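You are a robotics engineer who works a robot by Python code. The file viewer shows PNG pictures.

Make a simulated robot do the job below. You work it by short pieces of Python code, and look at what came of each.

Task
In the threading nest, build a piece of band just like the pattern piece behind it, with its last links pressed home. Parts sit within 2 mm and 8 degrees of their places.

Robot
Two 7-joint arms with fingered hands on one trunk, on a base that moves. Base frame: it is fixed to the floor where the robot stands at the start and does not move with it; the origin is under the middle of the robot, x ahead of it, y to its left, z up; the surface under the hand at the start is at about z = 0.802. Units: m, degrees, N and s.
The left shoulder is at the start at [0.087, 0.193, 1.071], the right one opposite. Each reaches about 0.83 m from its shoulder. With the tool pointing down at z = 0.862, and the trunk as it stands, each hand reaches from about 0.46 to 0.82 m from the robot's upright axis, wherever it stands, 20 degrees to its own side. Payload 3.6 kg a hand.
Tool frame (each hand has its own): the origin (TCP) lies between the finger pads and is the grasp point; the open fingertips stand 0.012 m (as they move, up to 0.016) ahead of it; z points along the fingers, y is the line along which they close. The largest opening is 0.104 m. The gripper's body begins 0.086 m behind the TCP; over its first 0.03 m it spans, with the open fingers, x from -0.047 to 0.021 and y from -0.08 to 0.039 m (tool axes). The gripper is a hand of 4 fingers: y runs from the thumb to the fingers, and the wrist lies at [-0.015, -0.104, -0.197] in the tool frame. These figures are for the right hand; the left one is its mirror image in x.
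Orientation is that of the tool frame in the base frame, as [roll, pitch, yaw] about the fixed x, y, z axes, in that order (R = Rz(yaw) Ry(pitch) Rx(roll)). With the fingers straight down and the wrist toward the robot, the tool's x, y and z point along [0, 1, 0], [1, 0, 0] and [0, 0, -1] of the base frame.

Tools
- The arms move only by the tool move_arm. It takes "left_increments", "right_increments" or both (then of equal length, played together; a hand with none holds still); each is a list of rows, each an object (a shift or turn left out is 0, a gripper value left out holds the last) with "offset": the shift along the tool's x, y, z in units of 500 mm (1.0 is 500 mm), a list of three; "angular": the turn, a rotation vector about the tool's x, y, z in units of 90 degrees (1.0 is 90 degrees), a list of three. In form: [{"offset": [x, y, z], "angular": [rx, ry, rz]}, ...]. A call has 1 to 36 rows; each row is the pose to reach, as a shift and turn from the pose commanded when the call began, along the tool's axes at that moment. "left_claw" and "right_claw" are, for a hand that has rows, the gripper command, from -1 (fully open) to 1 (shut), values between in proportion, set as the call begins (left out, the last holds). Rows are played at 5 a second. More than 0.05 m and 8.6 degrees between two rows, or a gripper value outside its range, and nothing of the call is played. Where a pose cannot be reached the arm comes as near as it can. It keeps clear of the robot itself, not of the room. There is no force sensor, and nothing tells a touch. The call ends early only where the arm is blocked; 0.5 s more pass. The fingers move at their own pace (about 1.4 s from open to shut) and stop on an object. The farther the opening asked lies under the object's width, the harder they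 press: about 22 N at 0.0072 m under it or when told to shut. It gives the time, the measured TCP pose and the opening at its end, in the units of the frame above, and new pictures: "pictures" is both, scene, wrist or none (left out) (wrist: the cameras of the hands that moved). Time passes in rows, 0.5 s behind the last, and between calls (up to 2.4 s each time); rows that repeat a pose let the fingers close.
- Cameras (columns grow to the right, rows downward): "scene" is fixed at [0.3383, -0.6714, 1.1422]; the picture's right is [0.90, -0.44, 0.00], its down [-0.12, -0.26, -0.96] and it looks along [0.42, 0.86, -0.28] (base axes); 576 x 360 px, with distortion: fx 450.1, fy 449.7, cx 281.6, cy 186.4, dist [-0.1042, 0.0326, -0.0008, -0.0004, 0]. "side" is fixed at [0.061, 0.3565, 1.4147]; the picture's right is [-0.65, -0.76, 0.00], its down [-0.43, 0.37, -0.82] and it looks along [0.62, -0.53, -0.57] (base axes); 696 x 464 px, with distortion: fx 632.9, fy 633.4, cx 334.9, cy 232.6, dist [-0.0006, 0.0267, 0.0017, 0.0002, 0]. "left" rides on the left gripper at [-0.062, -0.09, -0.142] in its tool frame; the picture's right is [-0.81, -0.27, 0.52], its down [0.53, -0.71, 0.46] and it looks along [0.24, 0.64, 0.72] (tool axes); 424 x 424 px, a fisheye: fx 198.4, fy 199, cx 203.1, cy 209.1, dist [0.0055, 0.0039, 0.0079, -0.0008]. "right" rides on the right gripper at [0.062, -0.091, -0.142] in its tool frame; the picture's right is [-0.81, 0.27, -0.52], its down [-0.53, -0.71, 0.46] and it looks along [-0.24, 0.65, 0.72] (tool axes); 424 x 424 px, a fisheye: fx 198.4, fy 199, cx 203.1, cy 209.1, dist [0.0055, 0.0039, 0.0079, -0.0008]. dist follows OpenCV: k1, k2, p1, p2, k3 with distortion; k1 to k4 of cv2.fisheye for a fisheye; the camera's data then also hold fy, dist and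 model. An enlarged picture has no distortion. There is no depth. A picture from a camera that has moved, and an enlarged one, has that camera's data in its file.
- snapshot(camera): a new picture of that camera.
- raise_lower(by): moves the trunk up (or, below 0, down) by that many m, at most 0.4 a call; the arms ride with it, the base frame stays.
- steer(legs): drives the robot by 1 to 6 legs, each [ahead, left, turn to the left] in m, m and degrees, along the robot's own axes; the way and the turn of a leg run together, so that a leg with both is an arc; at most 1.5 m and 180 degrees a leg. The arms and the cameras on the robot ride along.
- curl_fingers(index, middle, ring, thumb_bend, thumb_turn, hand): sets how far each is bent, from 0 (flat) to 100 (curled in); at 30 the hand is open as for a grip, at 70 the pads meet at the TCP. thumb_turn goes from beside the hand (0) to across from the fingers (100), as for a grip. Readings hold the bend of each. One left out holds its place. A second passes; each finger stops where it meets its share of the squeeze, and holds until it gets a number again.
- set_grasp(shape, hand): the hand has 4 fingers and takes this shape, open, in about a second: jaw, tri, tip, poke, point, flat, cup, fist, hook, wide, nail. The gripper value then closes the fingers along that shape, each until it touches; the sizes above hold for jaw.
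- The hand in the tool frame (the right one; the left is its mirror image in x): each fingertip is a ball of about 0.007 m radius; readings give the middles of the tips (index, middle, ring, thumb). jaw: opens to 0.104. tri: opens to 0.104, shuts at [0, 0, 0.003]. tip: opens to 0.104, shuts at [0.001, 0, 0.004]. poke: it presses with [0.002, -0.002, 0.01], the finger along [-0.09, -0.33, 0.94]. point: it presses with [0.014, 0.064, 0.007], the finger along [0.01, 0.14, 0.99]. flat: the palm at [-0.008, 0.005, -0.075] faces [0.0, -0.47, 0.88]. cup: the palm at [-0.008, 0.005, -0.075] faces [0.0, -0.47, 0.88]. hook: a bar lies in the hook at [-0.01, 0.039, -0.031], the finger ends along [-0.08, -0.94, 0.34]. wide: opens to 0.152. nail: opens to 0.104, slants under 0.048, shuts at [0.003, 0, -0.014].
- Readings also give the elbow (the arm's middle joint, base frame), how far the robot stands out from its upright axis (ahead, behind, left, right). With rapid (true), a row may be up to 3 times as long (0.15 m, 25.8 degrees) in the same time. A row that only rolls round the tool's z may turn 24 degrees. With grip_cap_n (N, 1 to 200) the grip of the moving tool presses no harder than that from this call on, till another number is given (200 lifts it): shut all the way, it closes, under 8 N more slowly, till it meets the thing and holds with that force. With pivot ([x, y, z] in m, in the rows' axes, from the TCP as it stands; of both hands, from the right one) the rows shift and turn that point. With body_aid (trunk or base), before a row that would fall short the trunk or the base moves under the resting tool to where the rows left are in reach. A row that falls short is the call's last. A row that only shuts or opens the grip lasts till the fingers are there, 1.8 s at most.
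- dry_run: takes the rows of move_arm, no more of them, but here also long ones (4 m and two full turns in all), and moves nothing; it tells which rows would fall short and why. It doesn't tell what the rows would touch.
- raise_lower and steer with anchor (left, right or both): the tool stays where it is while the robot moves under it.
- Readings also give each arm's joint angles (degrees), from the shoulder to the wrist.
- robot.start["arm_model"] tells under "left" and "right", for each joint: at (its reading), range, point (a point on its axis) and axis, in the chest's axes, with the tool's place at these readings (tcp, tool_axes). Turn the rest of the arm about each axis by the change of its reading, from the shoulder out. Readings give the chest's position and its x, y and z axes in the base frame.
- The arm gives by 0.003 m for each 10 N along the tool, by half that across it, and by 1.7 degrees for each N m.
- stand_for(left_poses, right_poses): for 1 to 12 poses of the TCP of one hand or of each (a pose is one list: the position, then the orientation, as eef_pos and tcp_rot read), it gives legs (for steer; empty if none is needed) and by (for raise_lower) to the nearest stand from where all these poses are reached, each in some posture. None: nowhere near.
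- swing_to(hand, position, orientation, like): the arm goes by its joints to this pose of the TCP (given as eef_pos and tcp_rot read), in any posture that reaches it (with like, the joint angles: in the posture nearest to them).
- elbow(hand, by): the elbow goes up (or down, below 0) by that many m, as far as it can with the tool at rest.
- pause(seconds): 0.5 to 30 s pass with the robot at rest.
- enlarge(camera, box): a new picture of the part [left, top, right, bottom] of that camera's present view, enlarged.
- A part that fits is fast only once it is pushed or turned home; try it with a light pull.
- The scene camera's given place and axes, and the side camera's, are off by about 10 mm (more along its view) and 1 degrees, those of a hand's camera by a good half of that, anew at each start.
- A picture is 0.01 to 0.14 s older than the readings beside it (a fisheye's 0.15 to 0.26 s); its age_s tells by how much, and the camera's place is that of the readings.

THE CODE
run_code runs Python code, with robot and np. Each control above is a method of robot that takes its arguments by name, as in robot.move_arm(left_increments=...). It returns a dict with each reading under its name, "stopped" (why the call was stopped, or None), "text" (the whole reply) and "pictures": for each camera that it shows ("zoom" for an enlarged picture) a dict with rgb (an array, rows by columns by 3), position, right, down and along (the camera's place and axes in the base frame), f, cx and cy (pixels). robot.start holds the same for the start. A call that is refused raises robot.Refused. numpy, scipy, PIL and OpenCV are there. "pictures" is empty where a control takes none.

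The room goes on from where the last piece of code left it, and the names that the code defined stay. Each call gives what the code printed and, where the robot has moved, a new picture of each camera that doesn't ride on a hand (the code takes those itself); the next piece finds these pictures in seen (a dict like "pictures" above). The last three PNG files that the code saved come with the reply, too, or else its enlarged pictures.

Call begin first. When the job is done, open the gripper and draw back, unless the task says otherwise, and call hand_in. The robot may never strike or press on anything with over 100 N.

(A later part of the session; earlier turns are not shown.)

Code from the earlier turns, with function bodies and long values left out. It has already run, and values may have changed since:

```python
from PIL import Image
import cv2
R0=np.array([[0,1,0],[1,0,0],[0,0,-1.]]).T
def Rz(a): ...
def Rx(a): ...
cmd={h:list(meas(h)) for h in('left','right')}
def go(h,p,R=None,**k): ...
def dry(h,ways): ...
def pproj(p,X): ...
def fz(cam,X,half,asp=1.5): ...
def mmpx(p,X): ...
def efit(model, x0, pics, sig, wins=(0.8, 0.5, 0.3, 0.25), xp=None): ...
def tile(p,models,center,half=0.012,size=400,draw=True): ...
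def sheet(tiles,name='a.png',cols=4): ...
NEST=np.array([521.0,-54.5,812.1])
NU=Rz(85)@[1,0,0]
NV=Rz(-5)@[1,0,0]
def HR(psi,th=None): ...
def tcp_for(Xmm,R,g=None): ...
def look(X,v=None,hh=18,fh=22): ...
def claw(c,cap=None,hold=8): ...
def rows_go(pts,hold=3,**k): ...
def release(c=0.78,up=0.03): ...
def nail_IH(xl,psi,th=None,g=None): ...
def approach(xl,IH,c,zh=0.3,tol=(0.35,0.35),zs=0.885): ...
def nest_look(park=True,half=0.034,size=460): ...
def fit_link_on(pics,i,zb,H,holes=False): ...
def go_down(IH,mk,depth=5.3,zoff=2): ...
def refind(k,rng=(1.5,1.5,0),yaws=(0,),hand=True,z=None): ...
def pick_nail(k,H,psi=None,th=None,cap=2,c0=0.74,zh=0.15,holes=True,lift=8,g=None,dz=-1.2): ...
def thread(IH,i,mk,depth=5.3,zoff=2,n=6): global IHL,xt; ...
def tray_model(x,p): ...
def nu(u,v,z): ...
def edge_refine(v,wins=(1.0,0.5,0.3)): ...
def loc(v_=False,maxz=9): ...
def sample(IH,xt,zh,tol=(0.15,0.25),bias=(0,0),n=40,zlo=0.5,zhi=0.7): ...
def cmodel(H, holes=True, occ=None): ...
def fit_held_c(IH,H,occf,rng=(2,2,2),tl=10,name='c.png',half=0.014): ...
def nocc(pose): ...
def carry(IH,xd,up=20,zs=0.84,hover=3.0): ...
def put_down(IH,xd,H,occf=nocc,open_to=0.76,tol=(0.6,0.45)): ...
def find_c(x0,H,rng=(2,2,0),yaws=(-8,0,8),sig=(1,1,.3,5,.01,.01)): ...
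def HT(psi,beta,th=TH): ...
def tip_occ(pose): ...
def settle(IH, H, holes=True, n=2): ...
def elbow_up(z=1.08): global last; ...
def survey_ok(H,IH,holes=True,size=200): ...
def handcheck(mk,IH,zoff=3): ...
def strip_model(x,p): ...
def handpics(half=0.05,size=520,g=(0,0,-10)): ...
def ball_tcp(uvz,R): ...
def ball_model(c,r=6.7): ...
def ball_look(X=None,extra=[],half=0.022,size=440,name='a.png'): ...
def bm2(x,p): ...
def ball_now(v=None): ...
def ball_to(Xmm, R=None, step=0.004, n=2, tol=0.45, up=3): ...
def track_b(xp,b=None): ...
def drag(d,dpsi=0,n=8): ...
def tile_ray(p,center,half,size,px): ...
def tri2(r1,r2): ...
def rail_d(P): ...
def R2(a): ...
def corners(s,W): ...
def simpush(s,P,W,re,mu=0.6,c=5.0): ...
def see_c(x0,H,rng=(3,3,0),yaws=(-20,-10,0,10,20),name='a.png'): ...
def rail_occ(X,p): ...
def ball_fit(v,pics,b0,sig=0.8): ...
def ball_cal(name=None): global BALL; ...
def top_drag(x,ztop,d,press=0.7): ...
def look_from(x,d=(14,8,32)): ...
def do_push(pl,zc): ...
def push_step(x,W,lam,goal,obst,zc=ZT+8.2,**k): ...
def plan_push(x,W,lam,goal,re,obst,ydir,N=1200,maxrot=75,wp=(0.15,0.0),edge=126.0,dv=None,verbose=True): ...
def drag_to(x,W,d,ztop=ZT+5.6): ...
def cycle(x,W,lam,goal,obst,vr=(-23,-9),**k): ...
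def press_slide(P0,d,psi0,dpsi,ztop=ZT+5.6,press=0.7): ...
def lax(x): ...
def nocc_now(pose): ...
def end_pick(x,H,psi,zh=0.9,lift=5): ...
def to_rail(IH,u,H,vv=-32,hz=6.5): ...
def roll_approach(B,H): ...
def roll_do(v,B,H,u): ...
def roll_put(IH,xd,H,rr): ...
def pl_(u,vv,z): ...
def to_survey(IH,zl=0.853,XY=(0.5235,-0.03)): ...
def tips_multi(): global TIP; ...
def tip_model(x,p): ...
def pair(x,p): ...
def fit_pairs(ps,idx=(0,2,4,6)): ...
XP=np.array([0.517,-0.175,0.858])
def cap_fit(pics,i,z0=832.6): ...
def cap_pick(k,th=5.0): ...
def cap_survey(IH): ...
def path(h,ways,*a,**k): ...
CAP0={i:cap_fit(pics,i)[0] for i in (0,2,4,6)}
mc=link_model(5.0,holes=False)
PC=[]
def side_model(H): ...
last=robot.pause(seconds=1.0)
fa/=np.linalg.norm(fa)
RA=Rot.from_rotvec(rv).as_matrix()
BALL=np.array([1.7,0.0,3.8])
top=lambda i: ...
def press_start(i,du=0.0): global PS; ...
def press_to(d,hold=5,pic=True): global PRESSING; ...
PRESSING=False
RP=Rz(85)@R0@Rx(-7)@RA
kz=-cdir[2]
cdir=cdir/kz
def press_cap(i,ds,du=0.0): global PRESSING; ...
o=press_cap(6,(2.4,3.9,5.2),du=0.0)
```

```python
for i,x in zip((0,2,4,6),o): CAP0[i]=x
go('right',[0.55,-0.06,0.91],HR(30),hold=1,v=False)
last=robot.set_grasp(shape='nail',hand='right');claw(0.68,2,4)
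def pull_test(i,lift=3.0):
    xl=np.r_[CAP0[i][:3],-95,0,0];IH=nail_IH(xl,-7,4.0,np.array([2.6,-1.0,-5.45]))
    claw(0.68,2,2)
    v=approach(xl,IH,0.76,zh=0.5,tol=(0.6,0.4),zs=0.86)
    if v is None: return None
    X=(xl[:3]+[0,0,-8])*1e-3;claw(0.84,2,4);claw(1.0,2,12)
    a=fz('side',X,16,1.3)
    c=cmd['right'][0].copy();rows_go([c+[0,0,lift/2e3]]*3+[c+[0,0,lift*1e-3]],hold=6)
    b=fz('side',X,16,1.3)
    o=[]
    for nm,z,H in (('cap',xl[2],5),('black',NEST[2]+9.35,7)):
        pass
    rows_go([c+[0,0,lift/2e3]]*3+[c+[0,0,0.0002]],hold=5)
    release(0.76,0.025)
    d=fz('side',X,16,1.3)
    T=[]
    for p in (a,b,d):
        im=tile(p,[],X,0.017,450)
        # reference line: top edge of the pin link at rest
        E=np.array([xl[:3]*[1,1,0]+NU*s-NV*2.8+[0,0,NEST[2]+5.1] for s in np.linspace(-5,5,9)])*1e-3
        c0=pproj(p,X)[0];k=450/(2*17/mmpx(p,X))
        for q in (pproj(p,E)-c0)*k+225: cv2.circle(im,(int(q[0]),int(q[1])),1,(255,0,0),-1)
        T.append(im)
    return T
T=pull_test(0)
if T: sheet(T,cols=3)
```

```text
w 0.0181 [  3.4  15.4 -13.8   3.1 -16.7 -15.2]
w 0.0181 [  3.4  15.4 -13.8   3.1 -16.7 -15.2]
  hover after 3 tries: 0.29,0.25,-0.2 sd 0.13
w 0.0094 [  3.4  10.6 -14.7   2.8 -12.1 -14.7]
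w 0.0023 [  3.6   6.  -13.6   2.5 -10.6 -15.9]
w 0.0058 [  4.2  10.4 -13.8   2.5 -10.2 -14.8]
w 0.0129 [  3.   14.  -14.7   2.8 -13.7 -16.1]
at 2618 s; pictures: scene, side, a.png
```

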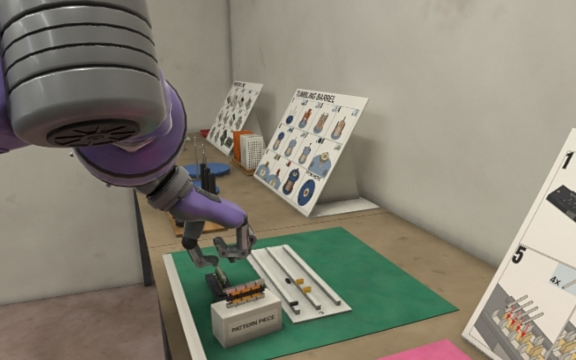

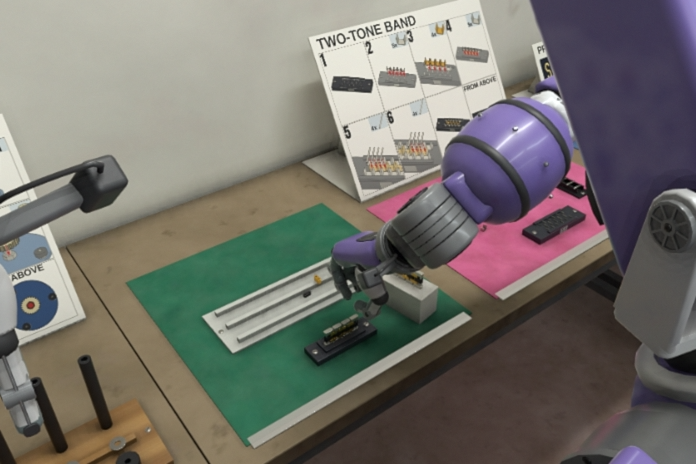

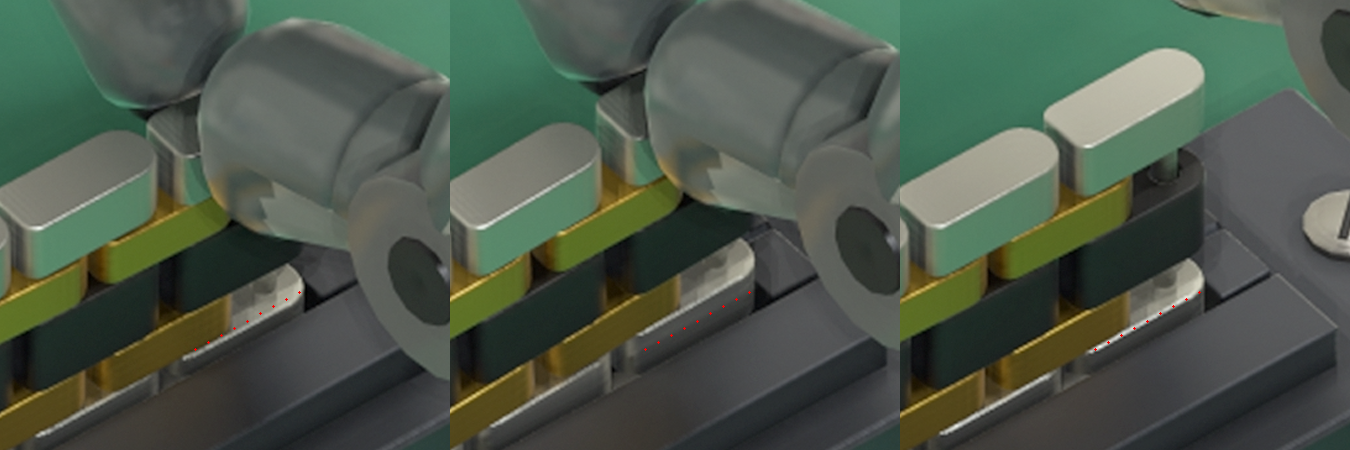

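```python
TT=[]
for i in (2,4,6):
    T=pull_test(i,2.6)
    if T is None: print('no approach',i);break
    TT+=T
sheet(TT,cols=3)
```

```text
w 0.0164 [  3.4  16.  -13.9   2.5 -15.9 -14.7]
  hover after 6 tries: 0.16,-0.02,-0.2 sd 0.14
w 0.0095 [  3.6  12.5 -14.1   3.4 -12.4 -14.9]
w 0.002 [  4.4   7.6 -13.6   2.7 -10.2 -15.1]
w 0.0058 [  3.9  10.2 -11.9   3.3 -10.3 -15.5]
w 0.0127 [  3.5  14.1 -12.9   3.5 -13.7 -15.2]
w 0.016 [  3.1  15.6 -12.9   3.  -15.6 -15.1]
  hover after 2 tries: 0.50,-0.13,-0.0 sd 0.13
w 0.0091 [  2.5  11.2 -14.4   3.7 -12.  -15.6]
w 0.0027 [  5.    6.5 -14.    1.5 -10.7 -14.6]
w 0.0066 [  3.5   9.6 -13.7   2.4 -11.2 -15.2]
w 0.0129 [  3.8  12.9 -14.4   2.5 -14.3 -15.8]
w 0.0162 [  3.2  16.4 -14.2   1.6 -15.9 -15.1]
  hover after 3 tries: -0.02,0.22,0.3 sd 0.13
w 0.0094 [  3.6  11.7 -13.6   2.  -12.  -14.6]
w 0.001 [  4.7   7.2 -13.4   1.7 -10.4 -15.1]
w 0.0055 [  5.    9.6 -13.2   2.2  -9.9 -14.6]
w 0.0117 [  3.1  12.3 -13.2   2.3 -14.4 -14.5]
at 2697 s; pictures: scene, side, a.png
```

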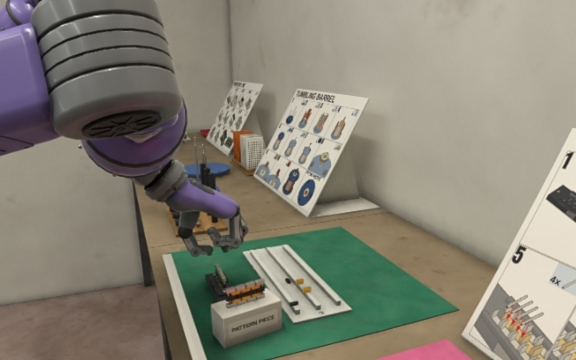

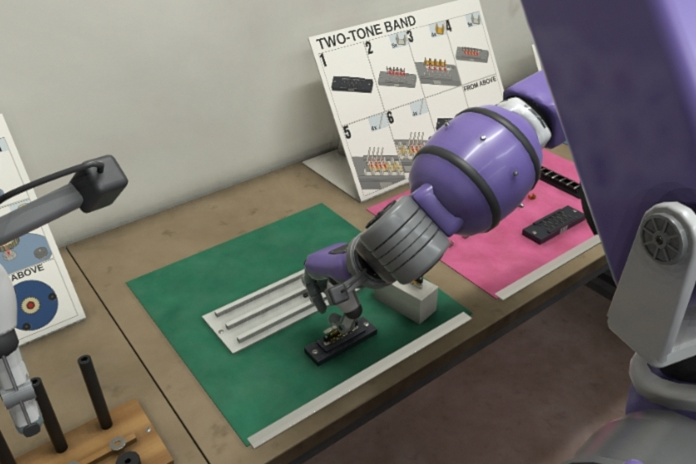

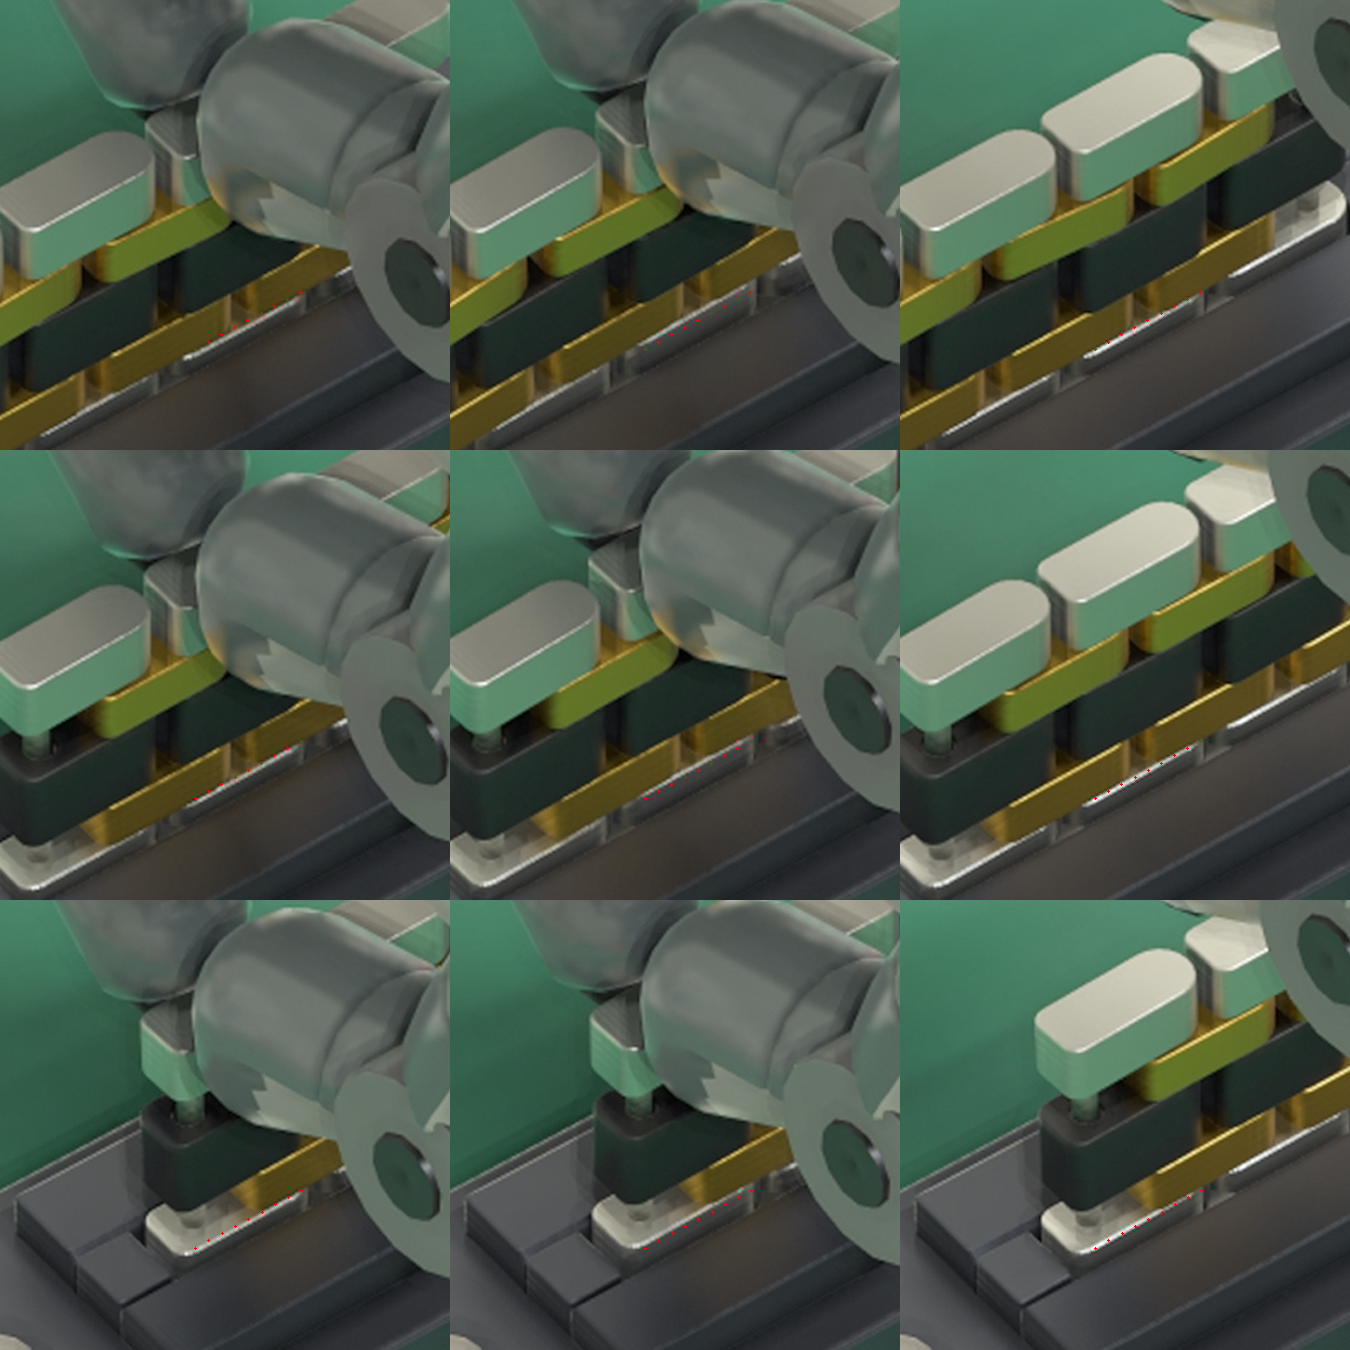

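```python
go('right',cmd['right'][0]+[0,0,0.03],step=0.01,hold=1,v=False)
pics=nest_look(size=520);elbow_up();Image.open('a.png').save('b.png')
for i in (0,2,4,6): cap_fit(pics,i,832.85)
for i in (0,2,4,6): fit_link_on(pics,i,NEST[2]+9.35,7.0)
T=[]
for k in ('G1','G2','kT','kF'):
    xx,tl=refind(k,rng=(0.8,0.8,0),hand=False);T+=tl
sheet(T,cols=4)
pp2=[fz('side',XP,28,1.5),fz('scene',XP,34,1.3)]
print('pattern shift',[np.round(efit(mc,x,pp2,[1,1,1,3,.5,.5])[0][:3]-x[:3],2).tolist() for x in PC])
```

```text
cap 0 z 832.83 [-0.19  0.3  -0.02  0.93  0.34 -0.46] [0.63, 0.65, 0.86]
cap 2 z 832.93 [-0.14 -0.07  0.08  0.08 -0.33  0.61] [0.69, 0.84, 0.72]
cap 4 z 832.90 [-0.12  0.27  0.05  0.66 -0.39  0.39] [0.81, 0.8, 0.71]
cap 6 z 832.96 [-0.42  0.16  0.11  2.11 -0.27  0.74] [0.88, 0.96, 0.58]
link on 0 [-0.05  0.31  0.11  0.59  1.2   0.32] [0.3, 0.51, 0.64]
link on 2 [-0.26 -0.12  0.03  0.6  -0.24  0.56] [0.24, 0.5, 0.47]
link on 4 [-0.1   0.31  0.2  -0.49 -0.71  1.19] [0.38, 0.47, 0.38]
link on 6 [-0.52  0.    0.19  0.88 -1.71  0.88] [0.34, 0.67, 0.39]
G1 moved [ 0.05  0.07 -0.02 -0.12] [0.98, 0.89] tray [-41.8  -0.1 813.7] -5.2
G2 moved [ 0.05  0.08 -0.06  0.04] [0.96, 0.89] tray [-69.7  -0.1 813.7] -5.1
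kT moved [ 0.1  -0.02 -0.12  0.39] [0.92, 0.89] tray [-97.6 -31.9 813.8] -5.0
kF moved [ 0.02  0.   -0.04 -0.25] [0.87, 0.89] tray [-16.3  -9.8 805.8] -93.0
pattern shift [[-0.0, -0.02, 0.01], [-0.01, -0.01, 0.0], [0.04, 0.0, -0.0], [0.0, -0.02, -0.01]]
at 2699 s; pictures: scene, side, b.png, a.png
```

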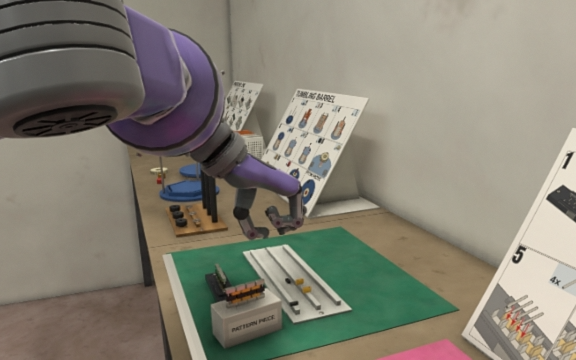

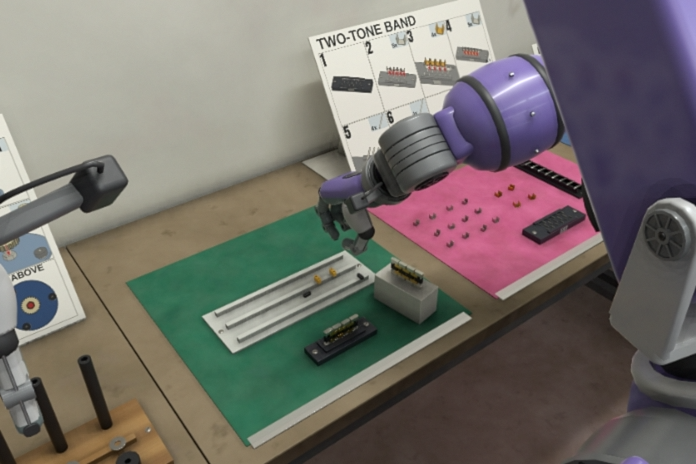

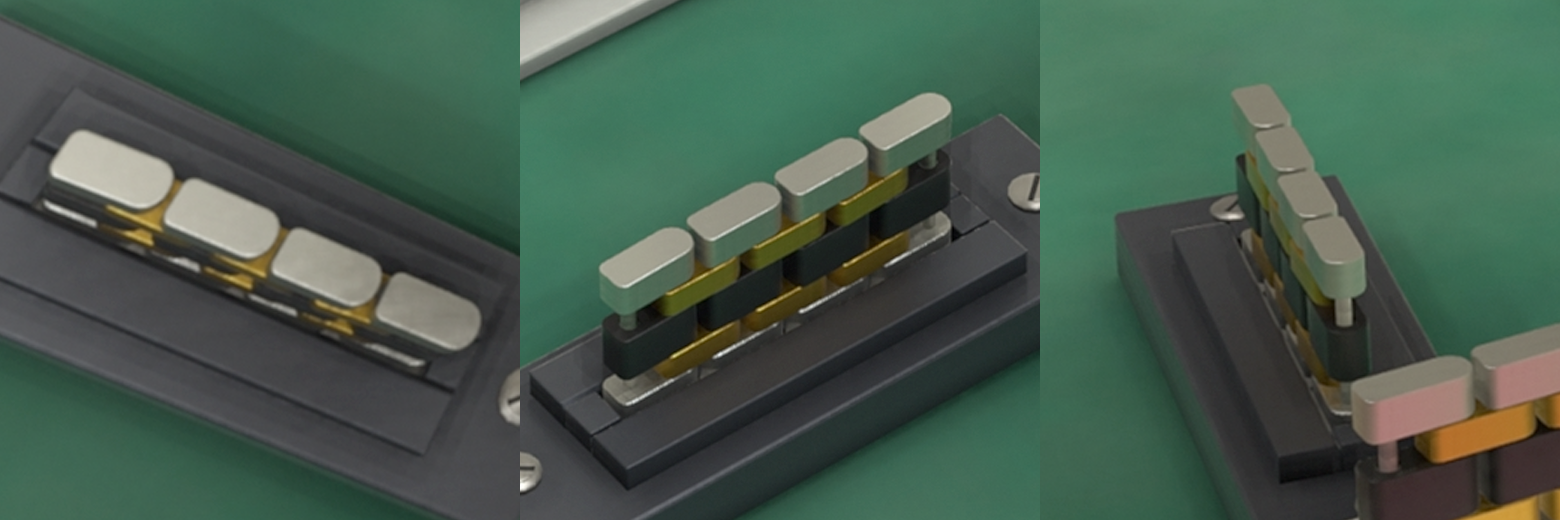

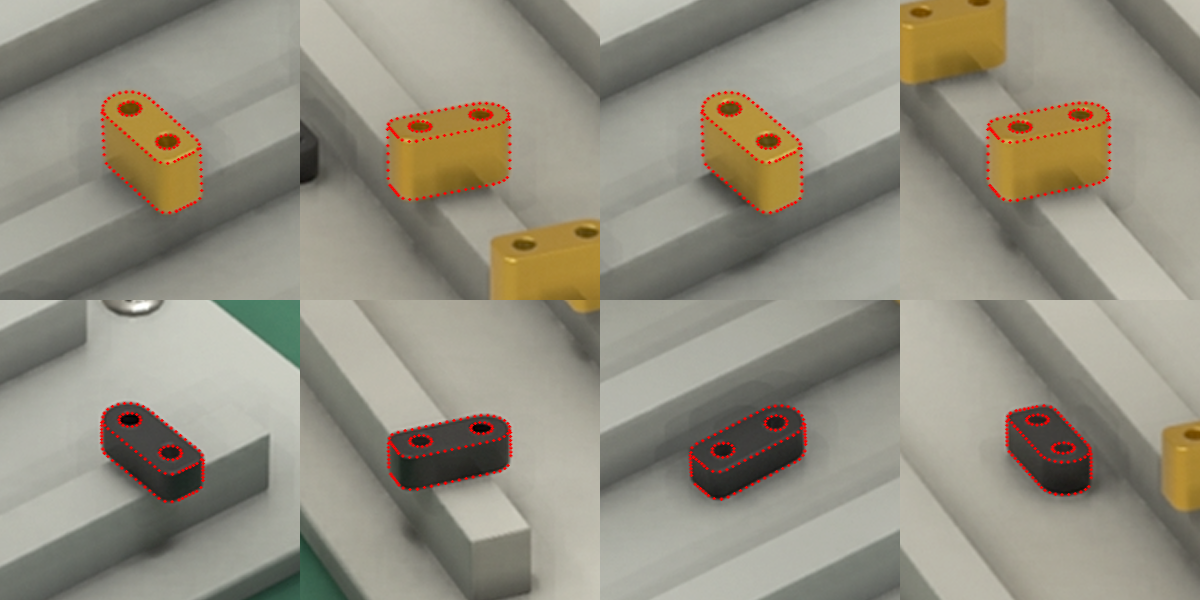

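```python
ways=[([0.585,-0.115,0.97],None),([0.52,-0.20,1.03],HR(0,0))]
t=dry('right',ways);print(t[:120])
if t.startswith('every'): path('right',ways,step=0.02,hold=2,v=False)
else: go('right',[0.585,-0.115,0.98],hold=2,v=False)
last=robot.set_grasp(shape='jaw',hand='right');claw(-1.0,None,8)
last=robot.pause(seconds=2);print(last['right_eef_pos'],last['right_gripper_width'],last['left_eef_pos'])
X=np.r_[NEST[:2]*1e-3,0.826];ps=[fz('side',X,30,1.5),fz('scene',X,26,1.5)]
for i in (0,2,4,6): cap_fit(ps,i,832.85)
sheet([tile(ps[0],[],X,0.036,560),tile(fz('side',XP,28,1.5),[],XP,0.036,560)])
```

```text
every row is in reach
right fingertips at the last pose, as now bent (base frame): [[0.535, -0.197, 1.042], [0.518, -0.2
w 0.0962 [  6.   54.    4.    0.1 -59.8   1.7]
[0.5223, -0.2016, 1.0289] 0.0962 [0.4399, 0.331, 1.1002]
cap 0 z 832.82 [-0.21  0.36 -0.03  1.15  0.22  0.25] [0.76, 0.86]
cap 2 z 832.88 [-0.14 -0.05  0.03  0.   -0.19  0.67] [0.9, 0.73]
cap 4 z 832.82 [-0.14  0.28 -0.03  0.64 -0.21  0.1 ] [0.85, 0.72]
cap 6 z 832.90 [-0.42  0.19  0.05  1.78 -0.01  0.87] [0.85, 0.71]
at 2711 s; pictures: scene, side, a.png
```

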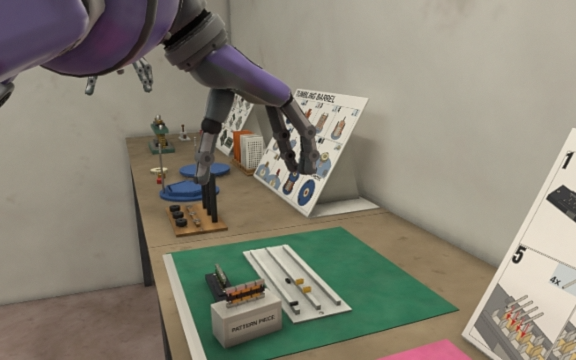

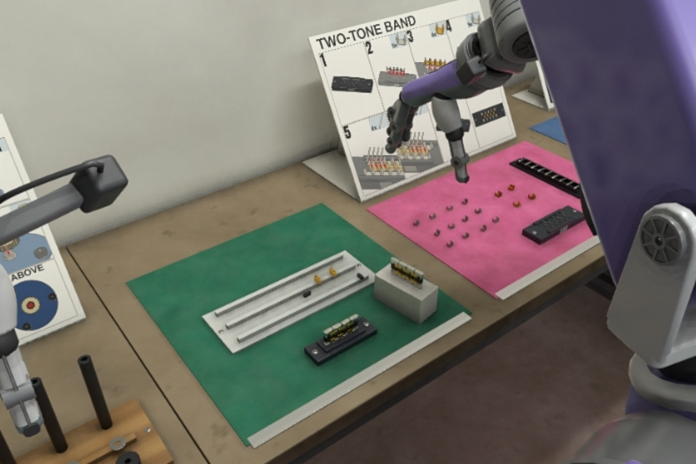

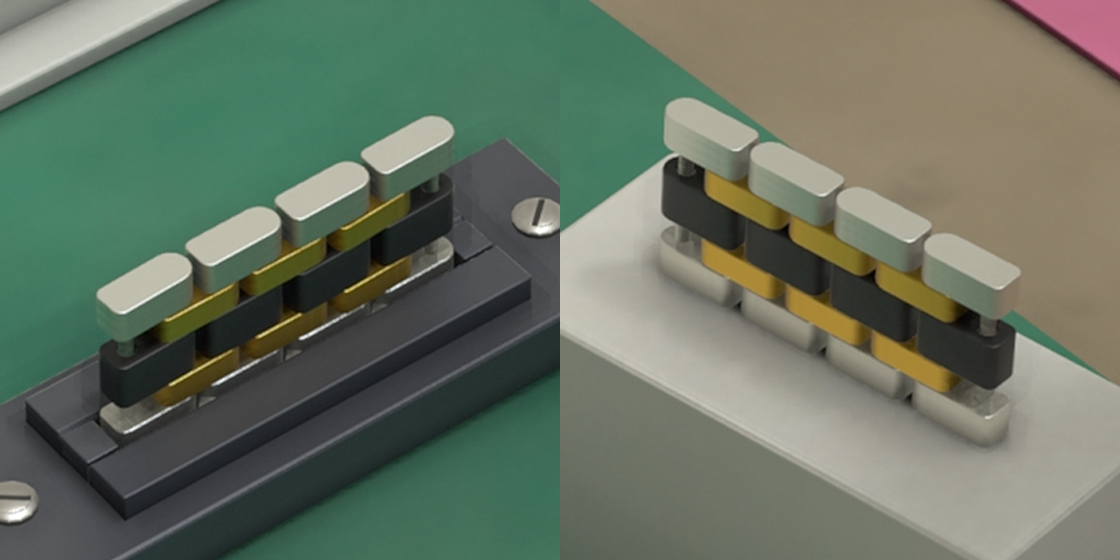

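Request:
hand_in()

```text
Handed in.
```

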